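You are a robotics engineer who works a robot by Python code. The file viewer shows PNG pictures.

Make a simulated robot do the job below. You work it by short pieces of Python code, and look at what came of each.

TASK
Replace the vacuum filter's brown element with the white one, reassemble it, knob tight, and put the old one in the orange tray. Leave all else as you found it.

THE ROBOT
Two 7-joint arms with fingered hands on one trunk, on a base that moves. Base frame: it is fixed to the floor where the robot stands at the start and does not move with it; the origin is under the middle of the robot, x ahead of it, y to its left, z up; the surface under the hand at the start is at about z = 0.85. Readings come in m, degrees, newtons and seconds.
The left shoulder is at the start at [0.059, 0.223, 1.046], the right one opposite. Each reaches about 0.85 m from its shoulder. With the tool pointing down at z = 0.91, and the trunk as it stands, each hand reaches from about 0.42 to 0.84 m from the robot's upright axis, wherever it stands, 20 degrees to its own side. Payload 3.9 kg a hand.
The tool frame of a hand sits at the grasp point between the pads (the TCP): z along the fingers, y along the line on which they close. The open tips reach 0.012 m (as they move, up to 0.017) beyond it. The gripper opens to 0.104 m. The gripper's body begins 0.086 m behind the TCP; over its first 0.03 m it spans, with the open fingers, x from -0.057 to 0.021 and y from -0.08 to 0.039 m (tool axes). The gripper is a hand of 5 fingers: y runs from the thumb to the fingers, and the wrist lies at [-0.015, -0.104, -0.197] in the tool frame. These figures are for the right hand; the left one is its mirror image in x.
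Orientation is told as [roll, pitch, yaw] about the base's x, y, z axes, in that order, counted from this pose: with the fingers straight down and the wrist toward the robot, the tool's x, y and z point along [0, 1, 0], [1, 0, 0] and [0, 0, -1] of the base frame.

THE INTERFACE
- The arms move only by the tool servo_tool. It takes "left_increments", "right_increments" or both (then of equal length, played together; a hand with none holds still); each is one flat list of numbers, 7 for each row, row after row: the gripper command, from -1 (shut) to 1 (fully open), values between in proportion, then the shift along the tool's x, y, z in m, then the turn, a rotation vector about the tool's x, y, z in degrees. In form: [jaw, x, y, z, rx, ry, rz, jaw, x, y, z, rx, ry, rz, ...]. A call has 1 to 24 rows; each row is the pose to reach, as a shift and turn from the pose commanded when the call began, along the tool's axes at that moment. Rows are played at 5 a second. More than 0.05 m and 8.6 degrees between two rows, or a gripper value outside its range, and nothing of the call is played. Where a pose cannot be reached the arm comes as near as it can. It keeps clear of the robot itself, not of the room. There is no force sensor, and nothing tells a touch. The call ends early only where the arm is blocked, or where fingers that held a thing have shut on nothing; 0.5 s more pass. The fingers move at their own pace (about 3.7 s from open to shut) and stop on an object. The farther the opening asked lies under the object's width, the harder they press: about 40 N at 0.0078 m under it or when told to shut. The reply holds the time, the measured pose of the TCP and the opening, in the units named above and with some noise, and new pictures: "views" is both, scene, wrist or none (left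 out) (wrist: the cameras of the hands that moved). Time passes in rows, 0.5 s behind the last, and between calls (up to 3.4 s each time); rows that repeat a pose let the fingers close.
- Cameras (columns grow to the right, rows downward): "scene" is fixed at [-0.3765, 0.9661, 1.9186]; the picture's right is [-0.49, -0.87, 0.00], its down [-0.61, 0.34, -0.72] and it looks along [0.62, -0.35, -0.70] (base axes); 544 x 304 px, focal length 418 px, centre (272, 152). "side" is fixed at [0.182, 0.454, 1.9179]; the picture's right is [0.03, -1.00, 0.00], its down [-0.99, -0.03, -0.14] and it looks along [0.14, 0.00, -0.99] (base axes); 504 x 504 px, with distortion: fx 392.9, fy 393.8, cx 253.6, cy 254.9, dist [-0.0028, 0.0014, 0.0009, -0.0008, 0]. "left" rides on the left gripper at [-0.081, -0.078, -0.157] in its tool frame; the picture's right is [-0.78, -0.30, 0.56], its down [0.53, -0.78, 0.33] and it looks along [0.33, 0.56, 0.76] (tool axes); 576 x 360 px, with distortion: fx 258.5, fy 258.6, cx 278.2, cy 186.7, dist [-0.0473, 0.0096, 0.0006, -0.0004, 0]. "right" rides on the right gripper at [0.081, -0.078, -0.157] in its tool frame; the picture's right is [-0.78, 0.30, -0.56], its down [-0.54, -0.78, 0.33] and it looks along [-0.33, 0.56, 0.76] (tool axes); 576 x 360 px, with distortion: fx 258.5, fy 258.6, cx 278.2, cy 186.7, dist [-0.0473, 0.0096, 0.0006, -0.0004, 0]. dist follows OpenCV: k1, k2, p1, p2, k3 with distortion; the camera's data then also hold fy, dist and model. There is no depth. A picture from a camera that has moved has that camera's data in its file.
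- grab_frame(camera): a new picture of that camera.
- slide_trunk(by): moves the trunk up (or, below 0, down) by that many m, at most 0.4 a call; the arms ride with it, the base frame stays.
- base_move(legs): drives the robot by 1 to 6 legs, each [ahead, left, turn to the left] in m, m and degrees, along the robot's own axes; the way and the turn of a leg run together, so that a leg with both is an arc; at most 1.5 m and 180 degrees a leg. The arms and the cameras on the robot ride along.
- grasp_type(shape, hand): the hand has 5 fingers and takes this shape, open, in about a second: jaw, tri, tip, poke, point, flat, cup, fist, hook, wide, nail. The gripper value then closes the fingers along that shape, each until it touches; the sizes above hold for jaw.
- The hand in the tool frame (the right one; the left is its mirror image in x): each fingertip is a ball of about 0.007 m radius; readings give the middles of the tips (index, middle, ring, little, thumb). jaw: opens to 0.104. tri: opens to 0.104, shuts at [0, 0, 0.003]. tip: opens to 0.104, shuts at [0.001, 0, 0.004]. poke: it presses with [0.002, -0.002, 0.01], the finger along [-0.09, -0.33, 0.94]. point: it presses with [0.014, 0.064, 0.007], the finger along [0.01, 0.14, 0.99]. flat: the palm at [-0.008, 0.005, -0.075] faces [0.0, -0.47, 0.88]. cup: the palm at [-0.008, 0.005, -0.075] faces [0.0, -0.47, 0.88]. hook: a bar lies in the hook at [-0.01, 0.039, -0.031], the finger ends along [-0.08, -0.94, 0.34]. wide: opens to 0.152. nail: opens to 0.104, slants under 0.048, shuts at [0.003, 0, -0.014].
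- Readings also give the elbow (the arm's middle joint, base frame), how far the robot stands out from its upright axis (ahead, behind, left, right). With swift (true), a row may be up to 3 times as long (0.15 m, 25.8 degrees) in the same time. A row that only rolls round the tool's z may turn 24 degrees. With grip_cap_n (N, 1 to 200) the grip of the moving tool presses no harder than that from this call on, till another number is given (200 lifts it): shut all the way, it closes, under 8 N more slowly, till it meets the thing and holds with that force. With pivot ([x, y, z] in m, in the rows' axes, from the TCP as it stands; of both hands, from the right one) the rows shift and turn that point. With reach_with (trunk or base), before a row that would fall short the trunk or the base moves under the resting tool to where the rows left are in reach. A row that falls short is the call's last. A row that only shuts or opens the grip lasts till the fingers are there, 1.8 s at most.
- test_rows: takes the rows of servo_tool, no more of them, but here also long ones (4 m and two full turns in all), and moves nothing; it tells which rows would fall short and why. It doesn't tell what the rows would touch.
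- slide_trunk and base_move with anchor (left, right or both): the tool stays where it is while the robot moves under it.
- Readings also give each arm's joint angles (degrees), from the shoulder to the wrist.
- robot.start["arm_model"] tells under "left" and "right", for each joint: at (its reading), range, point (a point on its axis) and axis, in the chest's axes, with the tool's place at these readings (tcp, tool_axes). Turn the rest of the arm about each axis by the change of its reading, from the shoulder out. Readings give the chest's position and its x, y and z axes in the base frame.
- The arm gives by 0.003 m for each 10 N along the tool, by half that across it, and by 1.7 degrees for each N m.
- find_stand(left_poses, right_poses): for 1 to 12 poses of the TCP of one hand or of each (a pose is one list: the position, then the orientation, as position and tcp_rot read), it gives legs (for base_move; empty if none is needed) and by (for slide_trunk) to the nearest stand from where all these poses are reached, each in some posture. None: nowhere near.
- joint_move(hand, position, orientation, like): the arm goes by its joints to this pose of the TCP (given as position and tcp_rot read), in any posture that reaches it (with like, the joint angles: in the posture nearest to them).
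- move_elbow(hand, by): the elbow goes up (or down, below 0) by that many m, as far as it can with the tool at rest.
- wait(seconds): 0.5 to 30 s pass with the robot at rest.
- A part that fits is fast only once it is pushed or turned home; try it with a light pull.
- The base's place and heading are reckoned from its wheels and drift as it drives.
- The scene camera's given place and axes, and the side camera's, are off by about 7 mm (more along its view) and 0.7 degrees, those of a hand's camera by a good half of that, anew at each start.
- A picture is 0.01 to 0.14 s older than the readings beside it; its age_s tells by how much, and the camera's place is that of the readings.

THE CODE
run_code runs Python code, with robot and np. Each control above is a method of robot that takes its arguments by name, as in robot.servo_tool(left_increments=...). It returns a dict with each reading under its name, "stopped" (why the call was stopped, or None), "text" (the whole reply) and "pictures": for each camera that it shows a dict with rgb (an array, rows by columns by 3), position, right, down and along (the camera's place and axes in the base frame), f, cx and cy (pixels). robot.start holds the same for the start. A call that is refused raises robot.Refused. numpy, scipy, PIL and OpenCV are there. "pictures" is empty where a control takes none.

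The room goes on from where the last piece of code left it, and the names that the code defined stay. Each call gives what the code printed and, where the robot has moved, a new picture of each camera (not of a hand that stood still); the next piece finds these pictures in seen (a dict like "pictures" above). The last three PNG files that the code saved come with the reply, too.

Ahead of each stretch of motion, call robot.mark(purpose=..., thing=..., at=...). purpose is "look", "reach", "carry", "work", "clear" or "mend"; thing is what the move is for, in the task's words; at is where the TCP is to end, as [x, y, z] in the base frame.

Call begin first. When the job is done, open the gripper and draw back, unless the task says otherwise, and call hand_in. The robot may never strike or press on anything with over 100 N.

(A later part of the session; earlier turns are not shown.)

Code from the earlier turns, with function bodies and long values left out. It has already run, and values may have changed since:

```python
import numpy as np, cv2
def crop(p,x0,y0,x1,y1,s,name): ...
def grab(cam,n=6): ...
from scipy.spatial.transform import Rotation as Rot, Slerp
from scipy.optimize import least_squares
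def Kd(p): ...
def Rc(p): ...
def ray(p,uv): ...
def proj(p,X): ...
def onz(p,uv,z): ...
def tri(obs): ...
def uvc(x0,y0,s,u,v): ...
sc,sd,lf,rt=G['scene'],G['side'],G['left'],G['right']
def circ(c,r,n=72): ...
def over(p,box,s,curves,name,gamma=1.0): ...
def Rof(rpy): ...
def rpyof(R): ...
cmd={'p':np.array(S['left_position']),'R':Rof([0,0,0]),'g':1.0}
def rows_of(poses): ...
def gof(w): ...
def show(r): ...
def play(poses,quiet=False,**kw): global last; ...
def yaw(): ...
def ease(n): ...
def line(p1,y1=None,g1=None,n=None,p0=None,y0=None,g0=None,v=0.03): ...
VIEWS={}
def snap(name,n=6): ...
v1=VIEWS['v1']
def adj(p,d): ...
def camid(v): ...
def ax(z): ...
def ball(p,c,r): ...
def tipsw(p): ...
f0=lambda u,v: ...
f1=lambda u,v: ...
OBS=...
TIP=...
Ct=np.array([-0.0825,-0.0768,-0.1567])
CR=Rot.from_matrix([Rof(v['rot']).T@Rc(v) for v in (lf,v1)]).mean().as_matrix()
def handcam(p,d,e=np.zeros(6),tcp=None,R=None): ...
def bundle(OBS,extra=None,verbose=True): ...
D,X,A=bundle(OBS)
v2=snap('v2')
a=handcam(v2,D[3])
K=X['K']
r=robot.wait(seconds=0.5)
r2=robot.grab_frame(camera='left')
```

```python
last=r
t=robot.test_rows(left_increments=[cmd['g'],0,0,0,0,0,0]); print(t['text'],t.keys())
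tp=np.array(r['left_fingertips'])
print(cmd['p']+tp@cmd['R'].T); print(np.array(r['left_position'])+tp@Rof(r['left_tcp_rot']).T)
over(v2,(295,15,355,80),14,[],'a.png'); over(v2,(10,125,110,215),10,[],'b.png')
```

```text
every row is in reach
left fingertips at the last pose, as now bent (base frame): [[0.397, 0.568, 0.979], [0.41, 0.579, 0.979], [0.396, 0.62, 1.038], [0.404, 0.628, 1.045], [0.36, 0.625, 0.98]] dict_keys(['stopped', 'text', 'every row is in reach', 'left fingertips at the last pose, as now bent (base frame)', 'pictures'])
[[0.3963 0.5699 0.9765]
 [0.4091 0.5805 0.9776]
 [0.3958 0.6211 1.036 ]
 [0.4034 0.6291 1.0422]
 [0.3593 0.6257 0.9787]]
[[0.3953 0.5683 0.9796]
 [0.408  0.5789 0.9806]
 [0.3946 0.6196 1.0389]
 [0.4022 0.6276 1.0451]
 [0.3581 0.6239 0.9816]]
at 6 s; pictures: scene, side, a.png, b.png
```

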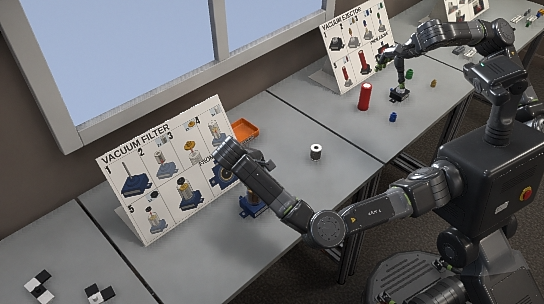

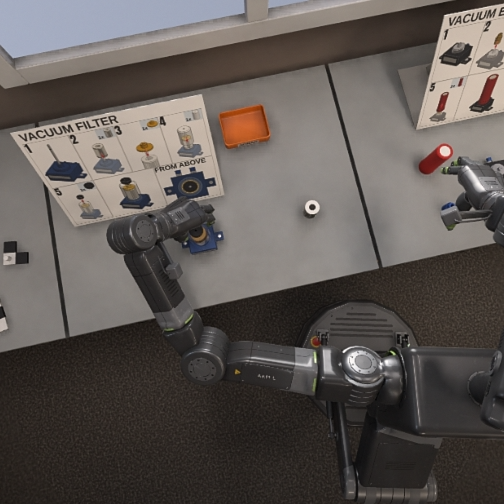

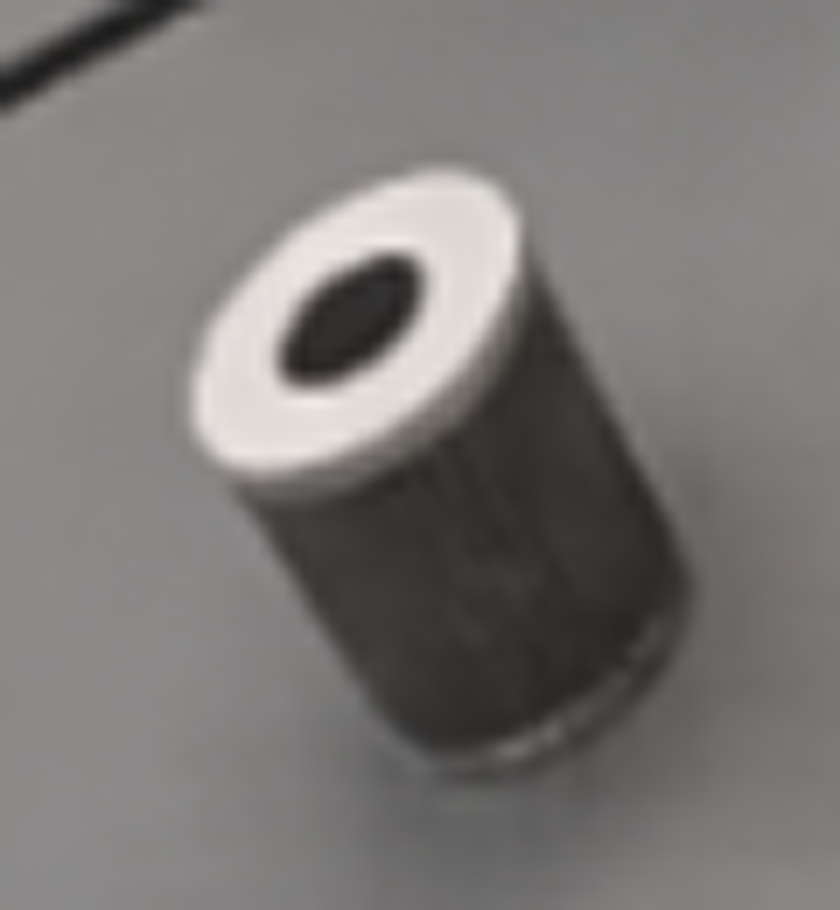

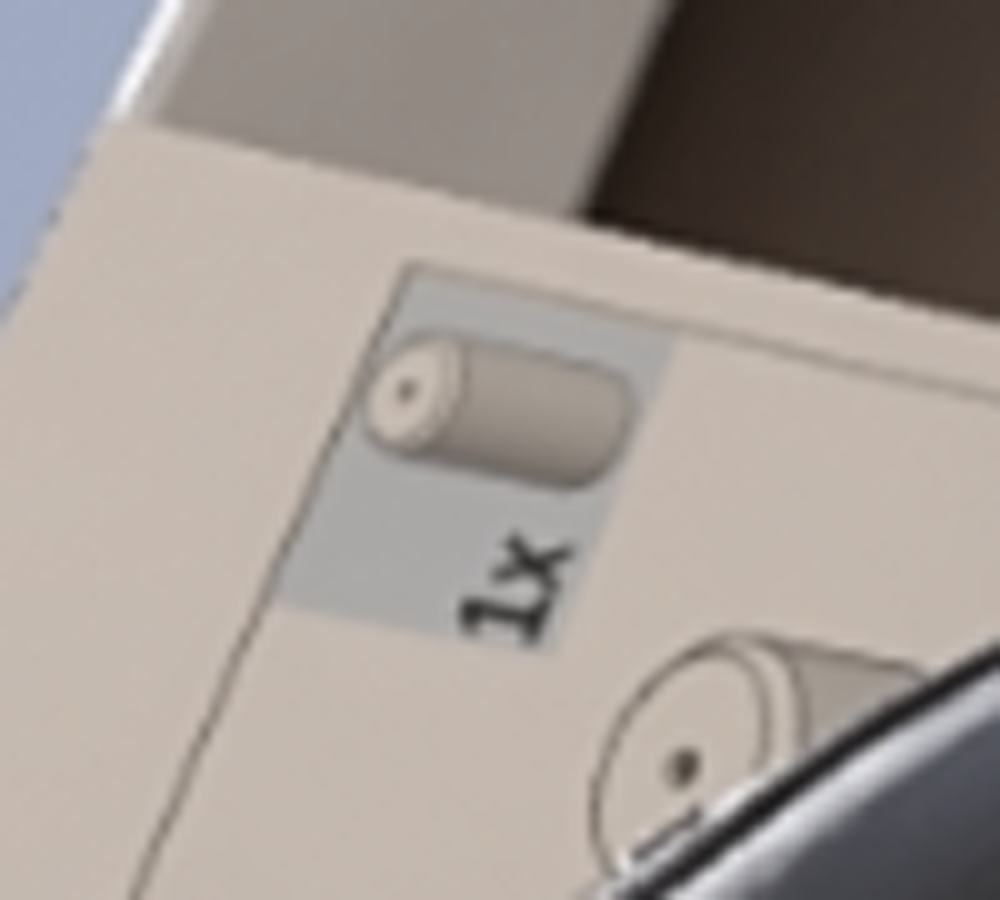

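```python
f2=lambda u,v:uvc(230,160,7,u,v); f3=lambda u,v:uvc(10,125,10,u,v)
OBS+=[('v2','K',f2(368,504)),('v2','bL',f2(775,973)),('v2','bR',f2(776,374)),('v2','c1',f2(953,893)),('v2','c2',f2(943,400)),
('v2','W',uvc(295,15,14,352,320)),('v2','d1',f3(682,767)),('v2','d2',f3(410,261)),('v2','bt',f3(108,117))]
TIP+=[('v2',0,f2(345,220),1.),('v2',1,f2(235,293),1.)]
D,X,A=bundle(OBS)
print('knob in tool',A['v2']['Rt'].T@(X['K']-A['v2']['tt']))
# same, with the tool pose taken from the pictures' camera data
Cn=np.array([-0.081,-0.078,-0.157])
def campose(p):
    R=Rc(p)@CR.T; return np.array(p['position'])-R@Cn,R
for v in ['v0','v1','v2']:
    p=VIEWS[v]; t,R=campose(p); print(v,t,rpyof(R),p['tcp'],p['rot'],p['cp'])
    p['tcp_r'],p['rot_r']=p['tcp'],p['rot']; p['tcp'],p['rot']=t,rpyof(R)
D_,X_,A_=bundle(OBS)
print('knob in tool',A_['v2']['Rt'].T@(X_['K']-A_['v2']['tt']))
for v in ['v0','v1','v2']:
    p=VIEWS[v]; p['tcp'],p['rot']=p['tcp_r'],p['rot_r']
```

```text
cost 14.78540494062818 45
[[ 0.0159  0.0185  0.9612 -0.3012  0.2513  0.4469]
 [ 0.1191  0.3661  5.8784  0.2007  0.0941  0.2681]
 [ 0.6066  2.3827  4.107  -0.209   0.1373 -0.1951]
 [-1.4533  3.9309 -7.7383 -0.0887  0.0816 -0.3108]] [0.7612 0.7764 1.5175 2.8933 2.9355 2.936 ]
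['v0', 'v1', 'v2'] [[ 0.14  0.01  0.06 -0.02 -0.06 -0.01]
 [-0.54 -0.14 -0.11  0.04  0.07  0.02]
 [ 0.43  0.18  0.11 -0.07  0.    0.01]]
K [0.3801 0.5997 0.9807] [1.1 0.5 1.5]
W [0.468  0.3061 0.8992] [1.1 1.  1.4]
bL [0.3684 0.6463 0.8572] [1.1 0.7 2.1]
bR [0.3918 0.5534 0.8573] [1.1 0.7 2.1]
bf [0.5084 0.5445 0.854 ] [1.9 1.1 2.7]
bt [0.6544 0.5807 1.1137] [1.9 1.  1.5]
c1 [0.338  0.6252 0.8821] [1.5 0.9 4. ]
c2 [0.3548 0.5576 0.8808] [1.8 0.9 5. ]
c3 [0.4229 0.5743 0.879 ] [3.7 1.1 8.2]
d1 [0.6038 0.6287 1.0516] [1.5 0.8 1.4]
d2 [0.6361 0.5853 1.0876] [1.7 0.9 1.4]
t1 [0.7705 0.4457 0.8757] [5.5 1.7 3.8]
[]
knob in tool [ 0.0012 -0.0012  0.0035]
v0 [0.3215 0.4192 1.0335] [ 0.0154 -0.024   0.0332] [0.3202 0.4206 1.0337] [ 0.  -0.1 -0.1] [0.3202 0.4206 1.0337]
v1 [0.3783 0.6037 1.0349] [ -0.1157   0.0237 -25.2331] [0.3779 0.6056 1.0352] [ -0.1   0.1 -25.1] [0.378 0.605 1.034]
v2 [0.3808 0.5953 0.9828] [ -0.2166  -0.1242 -49.9801] [0.3796 0.5978 0.9841] [ -0.1   0.  -49.9] [0.381  0.5998 0.981 ]
cost 16.968823115011357 45
[[ 0.5367  0.0005  3.6682 -0.2575  0.3143  0.4272]
 [ 0.8738  0.3734  7.0505  0.1889  0.1548  0.2806]
 [ 0.6602  2.6928  4.524  -0.2346  0.1498 -0.2197]
 [-1.1217  3.5255 -9.2331 -0.1782  0.0196 -0.2976]] [0.7657 0.7829 1.5202 2.8994 2.9345 2.9364]
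['v0', 'v1', 'v2'] [[ 0.08 -0.06 -0.01 -0.01 -0.04 -0.06]
 [-0.29 -0.13 -0.38  0.    0.11  0.09]
 [ 0.24  0.27  0.45 -0.05 -0.06  0.  ]]
K [0.3797 0.5975 0.9814] [1.1 0.5 1.5]
W [0.4672 0.3047 0.9007] [1.1 0.9 1.4]
bL [0.3679 0.6439 0.8587] [1.1 0.7 2.1]
bR [0.3913 0.5513 0.8587] [1.1 0.7 2.1]
bf [0.5073 0.5424 0.8557] [1.9 1.1 2.7]
bt [0.6535 0.5786 1.1144] [1.9 1.  1.5]
c1 [0.3376 0.6229 0.8836] [1.5 0.9 4. ]
c2 [0.3544 0.5554 0.8821] [1.8 0.9 5. ]
c3 [0.4224 0.5721 0.8799] [3.7 1.1 8.2]
d1 [0.6029 0.6264 1.0524] [1.5 0.8 1.4]
d2 [0.6353 0.5832 1.0883] [1.7 0.9 1.4]
t1 [0.7673 0.4442 0.8778] [5.5 1.7 3.8]
[]
knob in tool [ 0.0002 -0.0023  0.0018]
at 6 s; pictures: none, as the robot has not moved
```

```python
cmd['p']=np.array([0.3798,0.598,0.984])
robot.mark(purpose='reach',thing='knob',at=[0.380,0.5996,0.9797])
pk=np.array([0.380,0.5996,0.9797])
r=play([(gof(.044),pk,cmd['R']),(-1,pk,cmd['R'])],grip_cap_n=30)
v3=snap('v3'); a=handcam(v3,D[3]); K=X['K']
over(a,(230,160,380,310),7,[circ(K,.0165),circ(K-[0,0,.013],.0165),[K],[X['bL']],[X['bR']]],'a.png',0.7)
print(campose(v3)[0])
```

```text
stopped None t 8.3 pos [0.3813, 0.6, 0.9789] rot [-0.1, -0.1, -49.8] open 0.0216
  cmd [0.38   0.5996 0.9797] [  0.   0. -50.] err mm [ 1.3  0.4 -0.8]
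  tips [[-0.0095, 0.0193, 0.0039], [0.0103, 0.0177, 0.0028], [0.0249, -0.0072, -0.0609], [0.0361, -0.0067, -0.067], [0.0004, -0.0207, 0.0027]] 
  q [59.4, 87.0, -18.3, 66.1, 111.1, -103.7, -62.5] elbow [0.0883, 0.5522, 1.0451]
[0.3823 0.5992 0.9794]
at 8 s; pictures: scene, left, side, a.png
```

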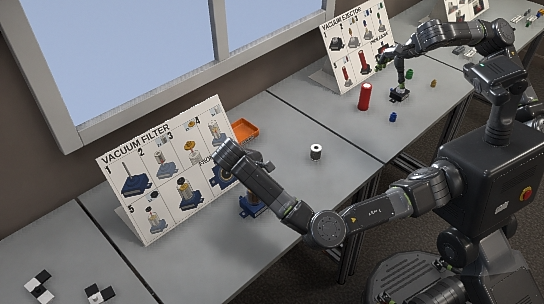

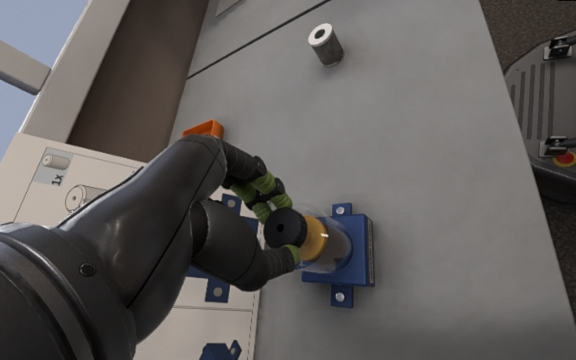

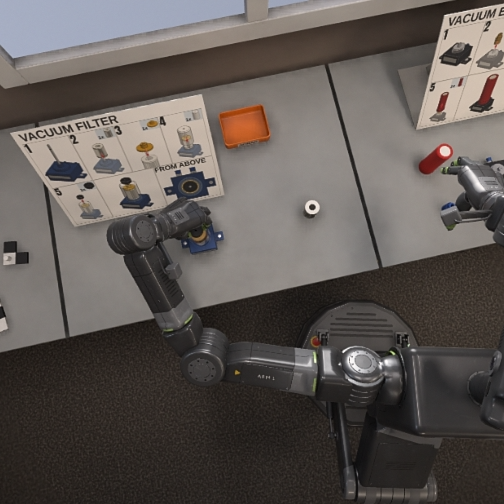

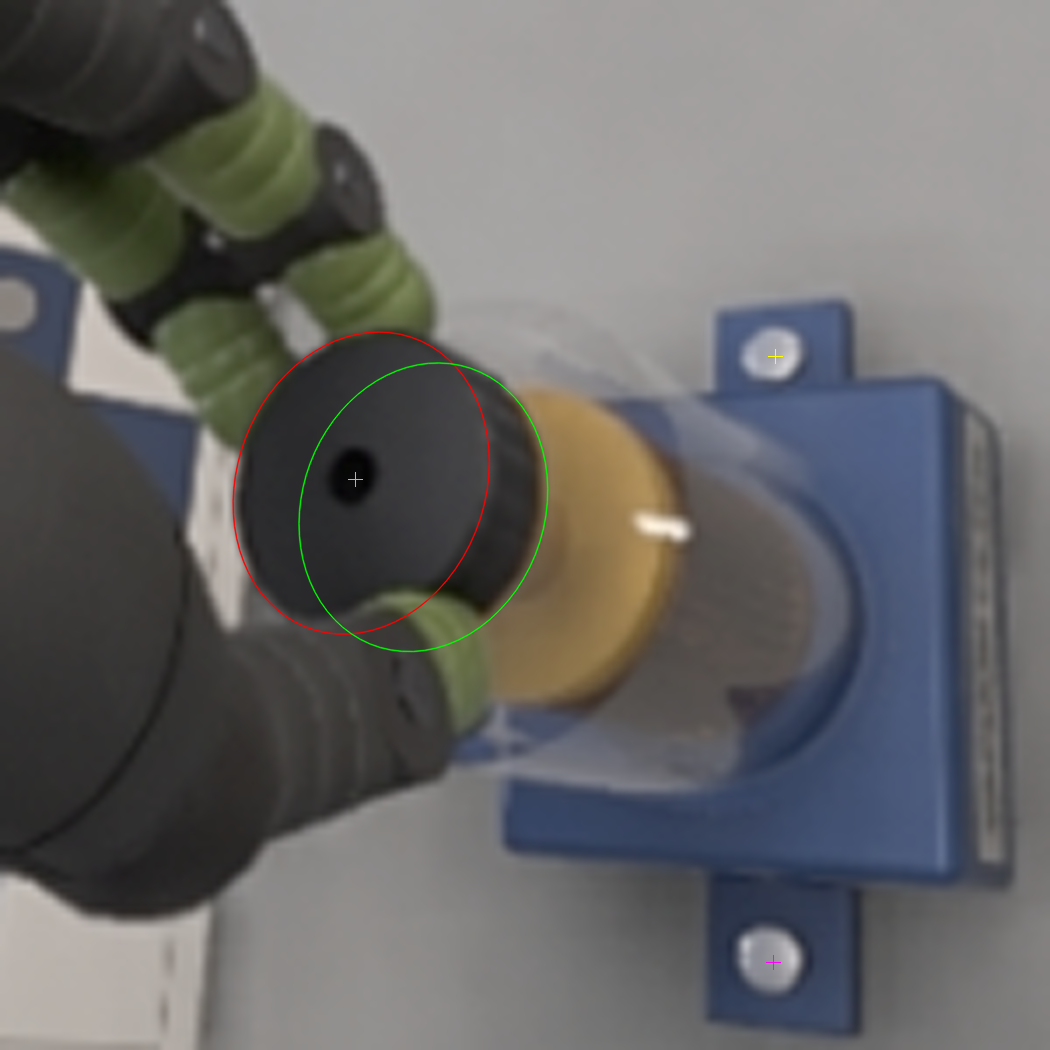

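```python
def turn(y1,n,g=None,p=None):
    y0=yaw(); g=cmd['g'] if g is None else g; p=cmd['p'] if p is None else p
    return [(g,cmd['p']+(p-cmd['p'])*s,Rof([0,0,y0+(y1-y0)*s])) for s in ease(n)]
robot.mark(purpose='work',thing='knob',at=list(pk))
r=play(turn(40,10))
def look(name,curves=None,box=(230,160,380,310),s=7,fn='a.png',gam=0.7):
    v=snap(name); a=handcam(v,D[3]); K=X['K']
    over(a,box,s,[[K],[X['bL']],[X['bR']]] if curves is None else curves,fn,gam); return a
a=look('v4')
```

```text
stopped None t 10.7 pos [0.3792, 0.6005, 0.9789] rot [0.1, 0.0, 40.2] open 0.0213
  cmd [0.38   0.5996 0.9797] [ 0.  0. 40.] err mm [-0.8  0.9 -0.8]
  tips [[-0.0075, 0.0184, 0.0036], [0.0097, 0.0179, 0.0035], [0.0254, -0.0034, -0.0659], [0.0369, -0.0054, -0.0715], [0.0004, -0.0207, 0.0027]] 
  q [31.0, 130.7, -33.9, 105.0, 99.7, -45.5, 44.2] elbow [0.0008, 0.4779, 1.2438]
at 11 s; pictures: scene, left, side, a.png
```

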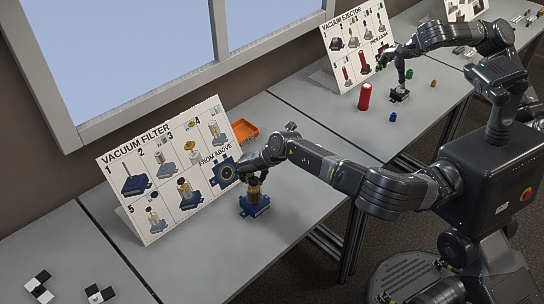

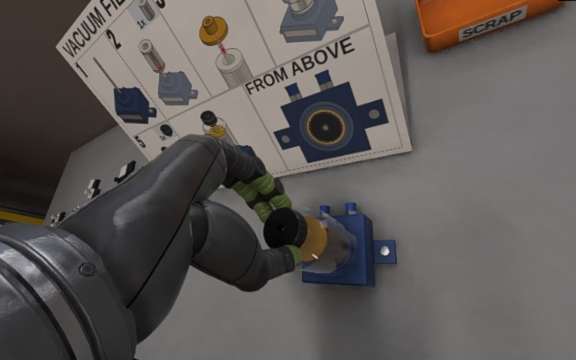

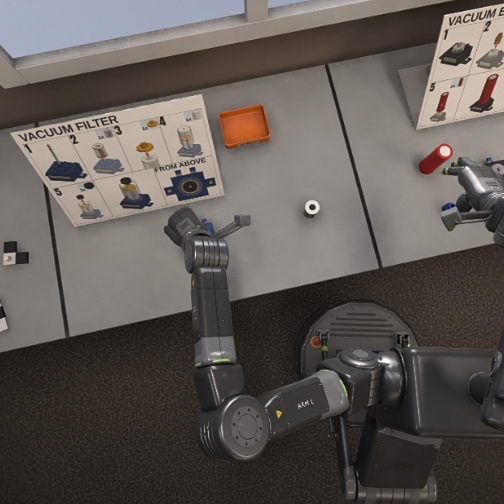

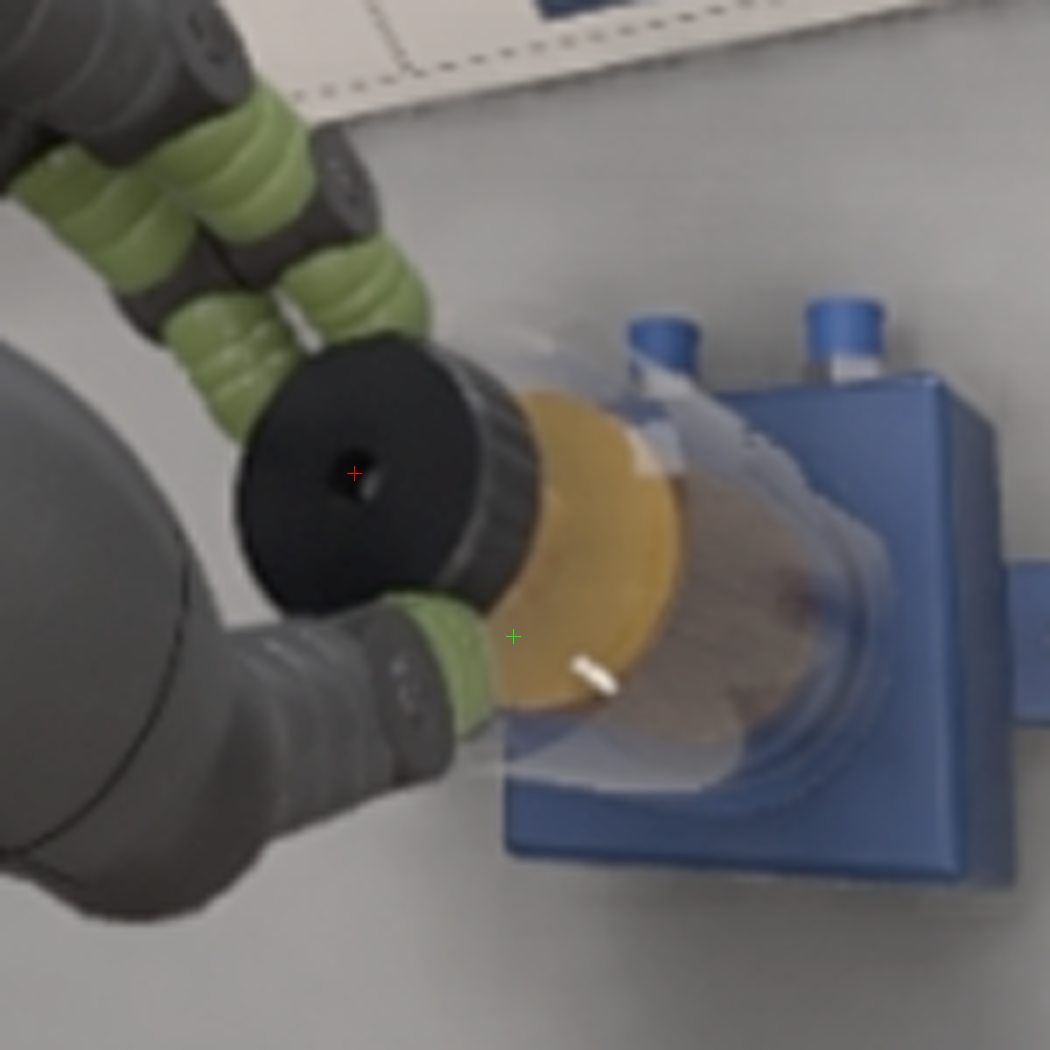

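```python
crop(VIEWS['v4'],50,0,420,180,4,'b.png')
r=play(turn(130,10,p=pk+[0,0,.001]))
a=look('v5'); print(last['text'].split('right_elbow')[1])
```

```text
stopped None t 13.2 pos [0.3782, 0.5969, 0.9798] rot [0.0, -0.5, 130.0] open 0.021
  cmd [0.38   0.5996 0.9807] [  0.   0. 130.] err mm [-1.8 -2.7 -0.9]
  tips [[-0.0075, 0.0184, 0.0036], [0.0082, 0.0178, 0.0047], [0.0254, -0.0034, -0.0659], [0.0369, -0.0054, -0.0715], [0.0004, -0.0207, 0.0027]] 
  q [-7.7, 133.7, -4.0, 85.8, 105.2, -94.8, 127.4] elbow [0.1477, 0.4586, 1.2582]
: [0.32, -0.2478, 1.244]
left joints allow a turn about the tool's z of: [190.0, -70.0]
trunk travel left (down, up): [-0.171, 0.22]
robot x, y, heading: [0.0017, -0.0051, 0.0]
stands out: [0.508, 0.426, 0.645, 0.309]
chest position: [0.0213, 0.0007, 1.0523]
chest axes: [[0.9851, -0.0001, -0.172], [-0.0002, 1.0, -0.0016], [0.172, 0.0016, 0.9851]]
at 13 s; pictures: scene, left, side, b.png, a.png
```

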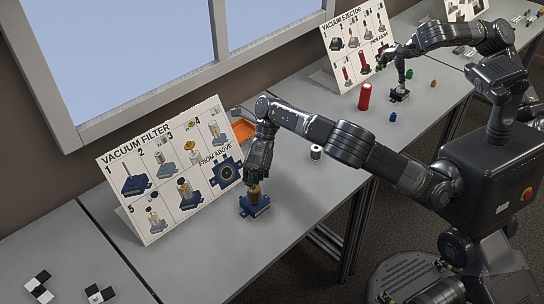

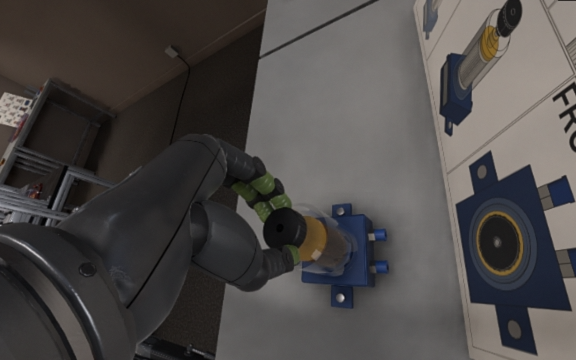

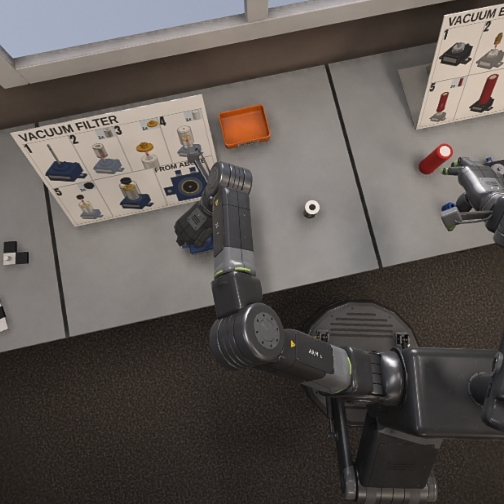

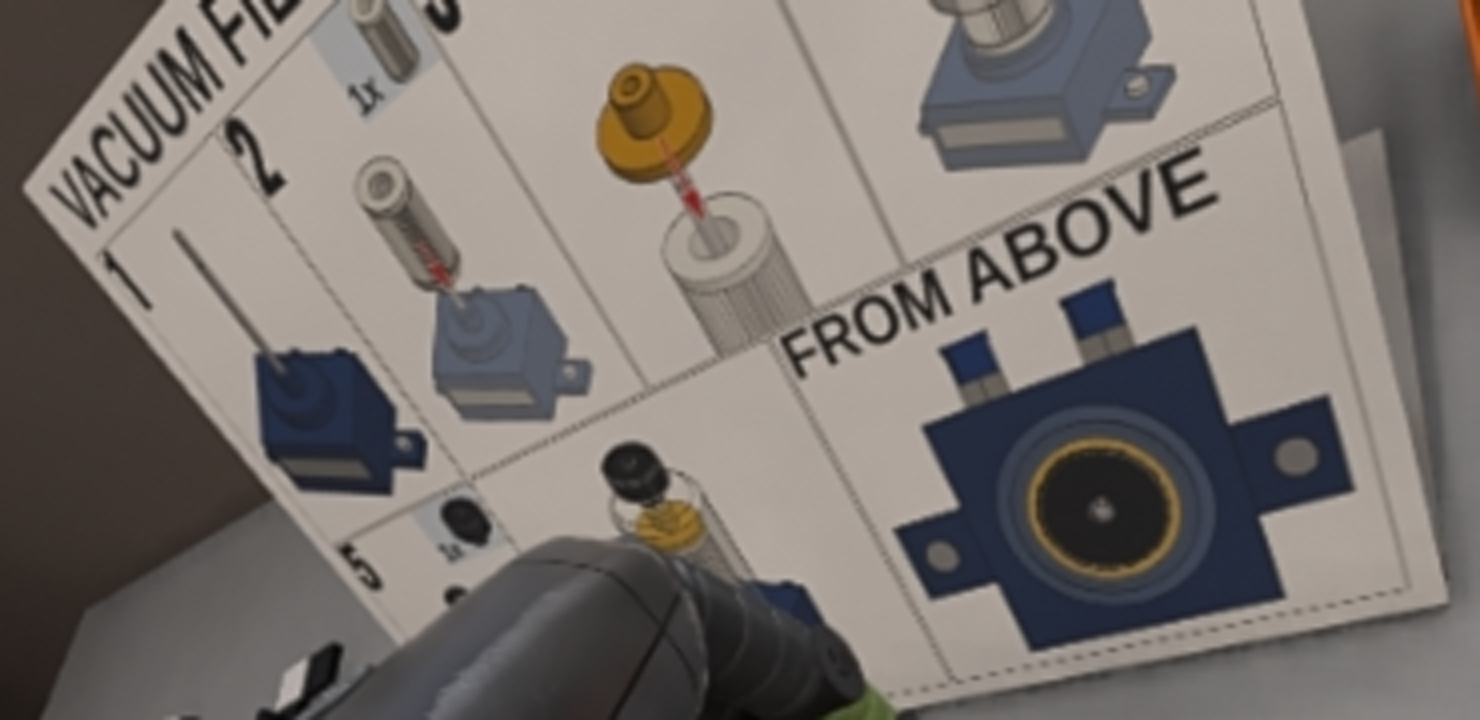

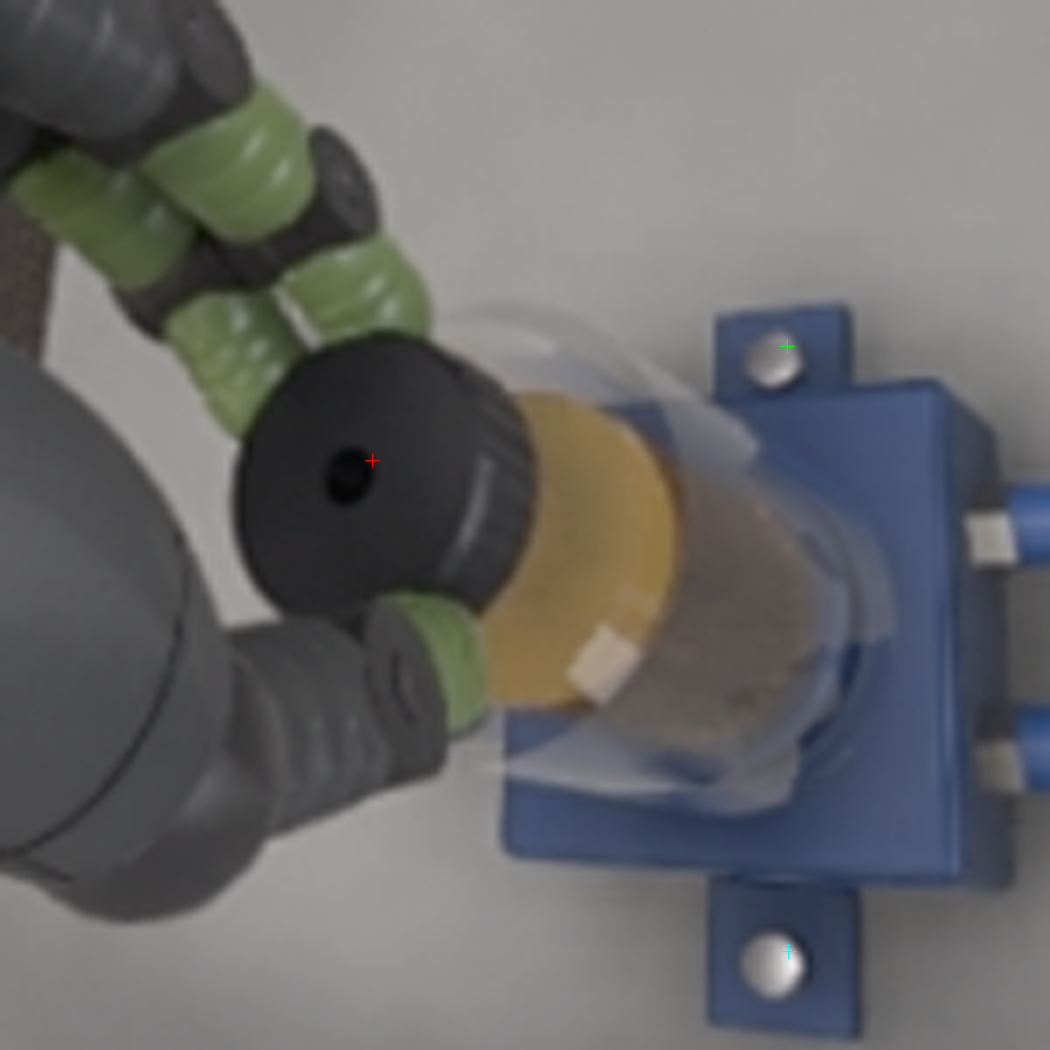

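```python
def ease(n,k=0.5): 
    t=np.arange(1,n+1)/n; return t-np.sin(2*np.pi*t)/(2*np.pi)*k
AX=np.array([0.3797,0.599])
def at(z): return np.array([AX[0],AX[1],z])
def regrip(y,z,n=13):
    go=gof(.045)
    ps=[(go,cmd['p'],cmd['R'])]+turn(y,n,g=go,p=at(z))
    ps+=[(-1,ps[-1][1],ps[-1][2])]
    return play(ps)
robot.mark(purpose='work',thing='knob',at=list(at(.981)))
r=regrip(-50,0.9805)
a=look('v6',fn='b.png')
r=play(turn(130,15,p=at(0.983)))
a=look('v7')
```

```text
stopped None t 19.0 pos [0.3831, 0.5994, 0.9795] rot [-0.1, -0.3, -50.1] open 0.0219
  cmd [0.3797 0.599  0.9805] [  0.   0. -50.] err mm [ 3.4  0.4 -1. ]
  tips [[-0.0079, 0.0181, 0.004], [0.009, 0.0159, 0.0031], [0.025, -0.0077, -0.0612], [0.0359, -0.0081, -0.0666], [0.0011, -0.0221, 0.0038]] 
  q [65.6, 87.4, -25.1, 65.9, 112.1, -103.3, -62.8] elbow [0.0887, 0.5516, 1.0494]
stopped None t 22.4 pos [0.3793, 0.6001, 0.9814] rot [0.6, -0.3, 130.1] open 0.0207
  cmd [0.3797 0.599  0.983 ] [  0.   0. 130.] err mm [-0.4  1.1 -1.6]
  tips [[-0.0075, 0.0182, 0.0042], [0.0089, 0.0189, 0.0049], [0.0251, -0.004, -0.0651], [0.0365, -0.0056, -0.0706], [0.0033, -0.0206, 0.0013]] 
  q [-7.9, 135.0, -5.5, 85.3, 107.0, -93.8, 126.5] elbow [0.1485, 0.4551, 1.2603]
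at 22 s; pictures: scene, side, b.png, a.png
```

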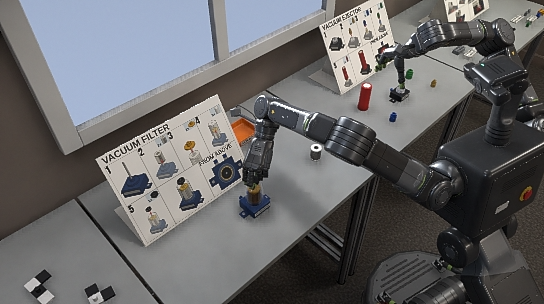

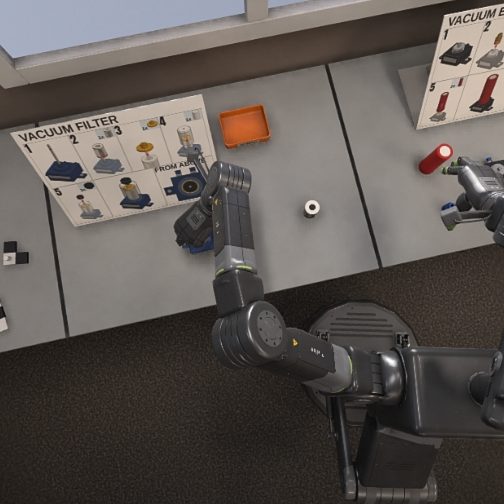

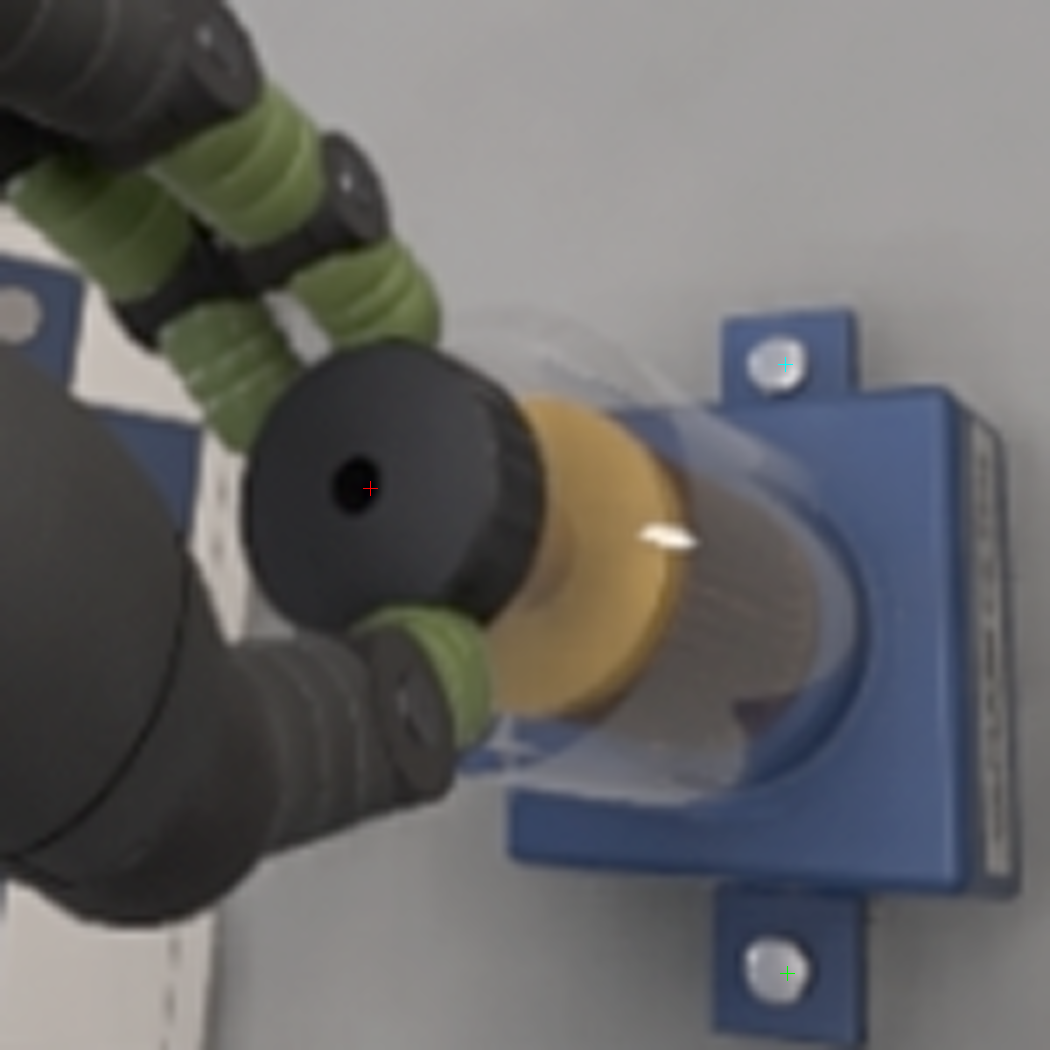

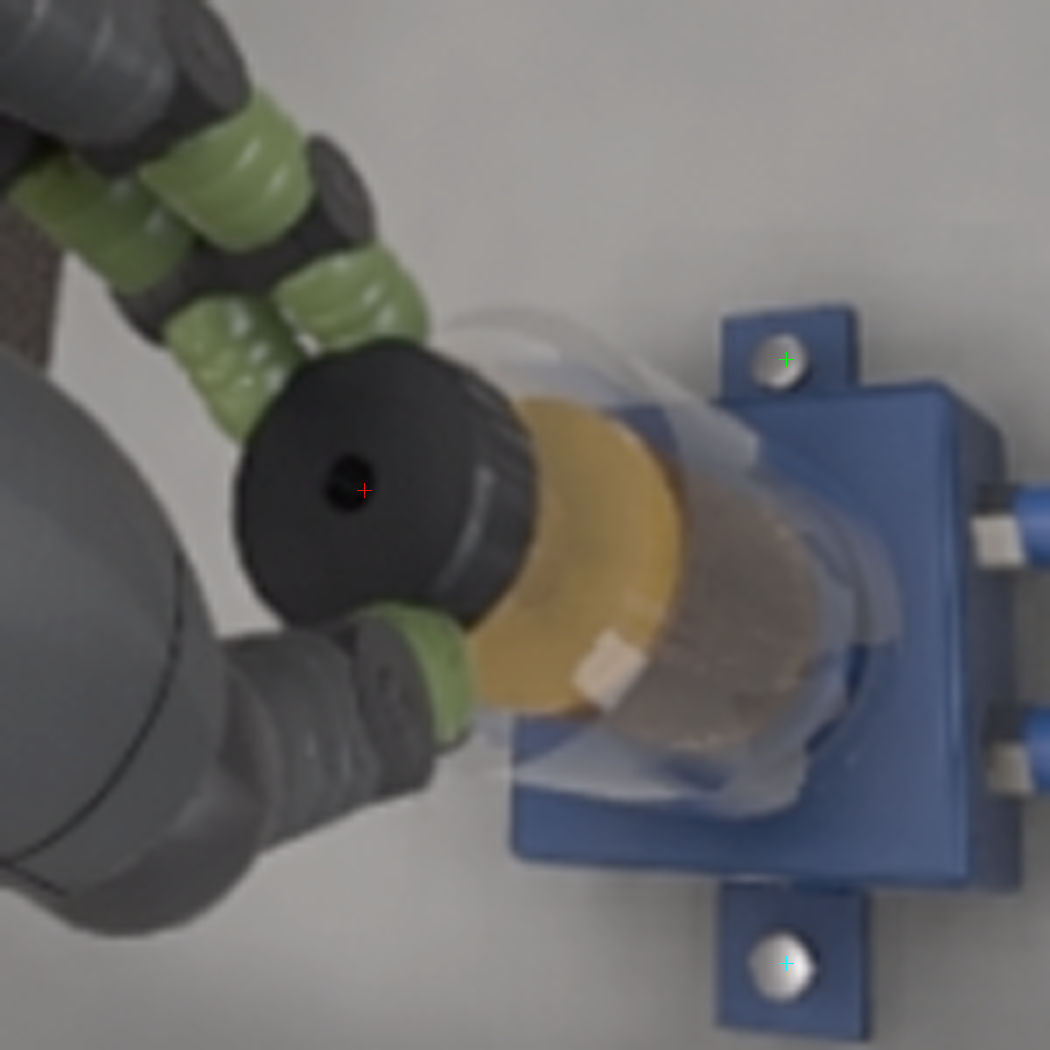

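```python
from scipy.ndimage import map_coordinates, gaussian_filter
def edges(p,uv,nrm,rng=2.5):
    im=p.get('_f')
    if im is None:
        im=(p['rgb']/255.)**0.8*255; im=np.stack([gaussian_filter(im[...,c],0.4) for c in range(3)],-1); p['_f']=im
    s=np.arange(-rng-.5,rng+.51,0.1); pts=uv[:,None,:]+s[None,:,None]*nrm[:,None,:]
    pr=np.stack([map_coordinates(im[...,c],[pts[...,1],pts[...,0]],order=3,mode='nearest') for c in range(3)],-1)
    g=np.linalg.norm(pr[:,10:]-pr[:,:-10],axis=-1); sm=s[5:-5]
    k=np.argmax(g*np.exp(-.5*(sm/rng)**2),1); ok=(k>0)&(k<len(sm)-1)
    for i in range(len(k)):
        while 0<k[i]<len(sm)-1 and max(g[i,k[i]+1],g[i,k[i]-1])>g[i,k[i]]: k[i]+=1 if g[i,k[i]+1]>g[i,k[i]-1] else -1
    ok&=(k>0)&(k<len(sm)-1)
    return uv+sm[k][:,None]*nrm, g[np.arange(len(k)),k]*ok
def efit(model,x0,sig,rngs=(3,2,1.2),thr=6):
    # model(x)-> list of (view, cam, pts, tangents)
    x=np.array(x0,float); sig=np.array(sig,float)
    for rng in rngs:
        T=[]
        for v,c,Pn,Tn in model(x):
            uv=proj(c,Pn); t=proj(c,Pn+1e-4*Tn)-uv; t/=np.linalg.norm(t,axis=1)[:,None]; n=np.c_[-t[:,1],t[:,0]]
            e,g=edges(v,uv,n,rng); w=np.clip(g/20,0,1)*(g>thr)
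            if 'mask' in v: w*=~v['mask'][np.clip(uv[:,1].round().astype(int),0,359),np.clip(uv[:,0].round().astype(int),0,575)]
            T.append((e,n,w))
        def res(x):
            return np.concatenate([((proj(c,Pn)-e)*n).sum(1)*w/.3 for (v,c,Pn,Tn),(e,n,w) in zip(model(x),T)]+[(x-x0)/sig])
        s=least_squares(res,x,loss='soft_l1' if rng>2 else 'cauchy',x_scale=sig); x=s.x
    nz=np.abs(s.fun[:-len(x)])[np.concatenate([t[2] for t in T])>0]
    return x,(len(nz),round(float(np.median(nz)*.3),2))
def arc(c,r,a0=0,a1=360,n=36,R=np.eye(3)):
    a=np.radians(np.linspace(a0,a1,n,endpoint=(a1-a0<360))); return np.array(c)+r*np.c_[np.cos(a),np.sin(a),0*a]@R.T,np.c_[-np.sin(a),np.cos(a),0*a]@R.T
def seg(a,b,n=14):
    t=np.linspace(.08,.92,n)[:,None]; a=np.array(a);b=np.array(b); return a+(b-a)*t,np.tile((b-a)/np.linalg.norm(b-a),(n,1))
def cat(L): return np.vstack([l[0] for l in L]),np.vstack([l[1] for l in L])
def az(cam,c): d=np.array(cam['position'])-c; return np.degrees(np.arctan2(d[1],d[0]))
def blob(p,uv,r=5.5):
    im=p['rgb'].astype(float); uv=np.array(uv,float)
    for _ in range(4):
        yy,xx=np.mgrid[:360,:576]; m=(xx-uv[0])**2+(yy-uv[1])**2<(r+1)**2
        w=np.clip((im[...,0]/(im[...,2]+1)-.6)/.25,0,1)*m; uv=np.array([(w*xx).sum(),(w*yy).sum()])/w.sum()
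    return uv
for v in ['v3','v4','v5','v6','v7']:
    c=handcam(VIEWS[v],D[3])
    for b in ['bL','bR']:
        if v=='v4' and b=='bL': continue
        u=proj(c,X[b])[0]; u2=blob(VIEWS[v],u); print(v,b,u,u2); OBS.append((v,b,u2))
OBS+=[('v3','K',f2(353,475)),('v3','c1',f2(950,880)),('v3','c2',f2(940,380)),('v3','c4',f2(503,850)),
('v4','c2',f2(957,882)),('v4','c3',f2(940,372)),('v4','c1',f2(505,855)),
('v5','c3',f2(953,885)),('v5','c4',f2(940,380)),('v5','c2',f2(502,856)),
('v4','bf',uvc(50,0,4,1449,602))]
D,X,A=bundle(OBS,extra=lambda X:[(X[c][2]-X['c1'][2])/.0002 for c in('c2','c3','c4')]+list((sum(X[c] for c in('c1','c2','c3','c4'))/4-X['K'])[:2]/.0003))
```

```text
v3 bL [340.0351 297.0536] [339.592  296.4594]
v3 bR [340.3099 210.4067] [340.1039 210.2109]
v4 bR [384.4494 250.1689] [384.4918 250.6827]
v5 bL [342.0612 209.0592] [340.0577 211.    ]
v5 bR [342.1007 295.3861] [339.9233 297.3626]
v6 bL [342.0142 298.6322] [340.6029 298.1291]
v6 bR [341.7806 211.5967] [340.7768 211.6484]
v7 bL [341.8145 210.9125] [340.8621 211.263 ]
v7 bR [341.9099 297.2066] [341.163  297.5465]
cost 29.908472697955286 65
[[ 0.3641  0.189   1.1229 -0.2665  0.2617  0.3403]
 [ 0.1434  0.4727  5.7053  0.208   0.1392  0.1517]
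 [ 0.664   2.2219  4.2435 -0.1957  0.1444 -0.1799]
 [-1.1006  3.4511 -8.5264 -0.0707  0.0731 -0.4449]] [0.7352 0.6643 1.0729 2.4448 2.7778 2.3769]
['v0', 'v1', 'v2', 'v3', 'v4', 'v5', 'v6', 'v7'] [[ 0.15  0.1   0.09  0.01 -0.06  0.02]
 [-0.49 -0.08 -0.08  0.06  0.06  0.03]
 [ 0.72 -0.06  0.22 -0.06 -0.05  0.01]
 [-0.01  0.    0.05 -0.   -0.02  0.02]
 [-0.05  0.05 -0.03  0.01  0.03 -0.09]
 [ 0.34  0.75 -0.12  0.13 -0.07  0.01]
 [-0.47 -0.17 -0.11 -0.05  0.09  0.03]
 [-0.16 -0.51  0.03 -0.11  0.03 -0.02]]
K [0.3798 0.5989 0.9813] [0.3 0.3 0.9]
W [0.468  0.3056 0.9005] [1.  0.9 1.2]
bL [0.368  0.6453 0.8581] [0.3 0.3 1.3]
bR [0.3916 0.5526 0.858 ] [0.3 0.3 1.3]
bf [0.5073 0.5444 0.8557] [1.5 0.8 2.5]
bt [0.6537 0.5807 1.1146] [1.8 1.  1.3]
c1 [0.3377 0.6242 0.8813] [0.5 0.4 1.2]
c2 [0.3545 0.5565 0.8813] [0.4 0.4 1.2]
c3 [0.4222 0.5735 0.8813] [0.5 0.5 1.2]
c4 [0.4046 0.6415 0.8812] [0.4 0.4 1.2]
d1 [0.6031 0.6284 1.0524] [1.3 0.7 1.2]
d2 [0.6354 0.5852 1.0885] [1.6 0.8 1.2]
t1 [0.7699 0.4456 0.8771] [5.5 1.7 3.7]
[('v4', 'c1', array([-0.5, -1.7]))]
at 22 s; pictures: none, as the robot has not moved
```

```python
K=X['K'].copy(); AXW=K[:2].copy(); DC=D[3].copy()
def ax(z): return np.array([AXW[0],AXW[1],z])
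Rb=Rot.from_euler('z',14.3,degrees=True).as_matrix()
def handmask(p):
    im=cv2.GaussianBlur(p['rgb'],(0,0),.6).astype(int)
    g=(im[...,1]>im[...,0]+3)&(im[...,1]>im[...,2]+12)
    return cv2.dilate(g.astype(np.uint8),np.ones((7,7),np.uint8))>0
def segdist(uv,a,b):
    t=np.clip((uv-a)@(b-a)/((b-a)@(b-a)),0,1); return np.linalg.norm(uv-a-t[:,None]*(b-a),axis=1)
def blockpts(c,p,h=.0348,z=.8813,occ=.027,ztop=.97):
    cs=[ax(z)+Rb@np.array([sx*h,sy*h,0]) for sx,sy in[(1,1),(-1,1),(-1,-1),(1,-1)]]
    Pn,Tn=cat([seg(cs[i],cs[(i+1)%4],24) for i in range(4)])
    o=np.array(c['position']); keep=np.ones(len(Pn),bool)
    for zz in np.linspace(z,ztop,20):
        q=Pn+(o-Pn)*((zz-z)/(o[2]-z)); keep&=np.linalg.norm(q[:,:2]-AXW,axis=1)>occ
    return Pn[keep],Tn[keep]
def locate(name,occ=.027,ztop=.97,bolts=('bL','bR'),pr=True):
    p=VIEWS[name]; c=handcam(p,DC); ob=[]
    for b in bolts:
        u=proj(c,X[b])[0]; ob.append((X[b],blob(p,u)))
    sig=np.r_[[.0012]*3,[np.radians(.12)]*3]
    s=least_squares(lambda e:np.r_[np.concatenate([(proj(handcam(p,DC,e),Xb)[0]-u)/.12 for Xb,u in ob]),e/sig],np.zeros(6),x_scale=sig)
    c=handcam(p,DC,s.x); p['cam']=c
    if pr: print(name,'vis tcp',c['tt'],rpyof(c['Rt']).round(2),'read',p['tcp'],'cmd',p['cp'],'res',s.fun[:2*len(ob)].round(1))
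    return c
def fitknob(name,z0,c=None,xy=None,sxy=.0002,r=.016,sr=.0003,h=.0125,sh=.001):
    p=VIEWS[name]; c=p['cam'] if c is None else c; p['mask']=handmask(p); xy=AXW if xy is None else xy; a=az(c,np.r_[xy,z0])
    def model(x): return [(p,c)+cat([arc(x[:3],x[3],a+100,a+250,30),arc(x[:3]-[0,0,x[4]],x[3],a-5,a+80,16),arc(x[:3],x[5],n=16)])]
    x,q=efit(model,[xy[0],xy[1],z0,r,h,.003],[sxy,sxy,.005,sr,sh,.001]); print(name,'knob',x,q); return x
for v,z in [('v1',.981),('v2',.981),('v3',.981),('v5',.982),('v6',.982),('v7',.983)]:
    locate(v); x=fitknob(v,z)
c=VIEWS['v7']['cam']; over(c,(230,160,380,310),7,[circ(x[:3],x[3]),circ(x[:3]-[0,0,x[4]],x[3]),circ(ax(.945),.019),circ(ax(.966),.024),circ(ax(.8813),.024)],'a.png',.7)
```

```text
v1 vis tcp [0.3772 0.6058 1.0354] [ -0.12   0.1  -25.03] read [0.3779 0.6056 1.0352] cmd [0.378 0.605 1.034] res [ 0.4  0.4 -0.4 -0.3]
v1 knob [0.3797 0.5993 0.9797 0.0174 0.0078 0.0018] (62, 0.12)
v2 vis tcp [0.3808 0.5977 0.9843] [ -0.09  -0.04 -49.83] read [0.3796 0.5978 0.9841] cmd [0.381  0.5998 0.981 ] res [ 0.4 -0.1 -0.5  0.1]
v2 knob [0.3798 0.5989 0.9816 0.0163 0.0123 0.0032] (60, 0.18)
v3 vis tcp [0.3812 0.6002 0.9794] [ -0.11  -0.12 -49.73] read [0.3813 0.6    0.9789] cmd [0.38   0.5996 0.9797] res [ 0.4  0.1 -0.4 -0.1]
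v3 knob [0.3798 0.599  0.9816 0.0163 0.0129 0.0031] (44, 0.15)
v5 vis tcp [0.3788 0.598  0.9796] [ -0.02  -0.51 130.  ] read [0.3782 0.5969 0.9798] cmd [0.38   0.5996 0.9807] res [ 0.  -0.1  0.  -0. ]
v5 knob [0.3798 0.599  0.9819 0.0163 0.0128 0.0032] (44, 0.1)
v6 vis tcp [0.3821 0.5992 0.98  ] [ -0.14  -0.33 -50.01] read [0.3831 0.5994 0.9795] cmd [0.3797 0.599  0.9805] res [ 0.5  0.2 -0.5 -0.3]
v6 knob [0.3798 0.5989 0.9823 0.0162 0.0131 0.0031] (44, 0.11)
v7 vis tcp [0.3789 0.5993 0.9811] [  0.63  -0.26 130.03] read [0.3793 0.6001 0.9814] cmd [0.3797 0.599  0.983 ] res [ 0.4  0.2 -0.4 -0.1]
v7 knob [0.3798 0.5995 0.9827 0.0164 0.0127 0.0032] (45, 0.11)
at 22 s; pictures: a.png
```

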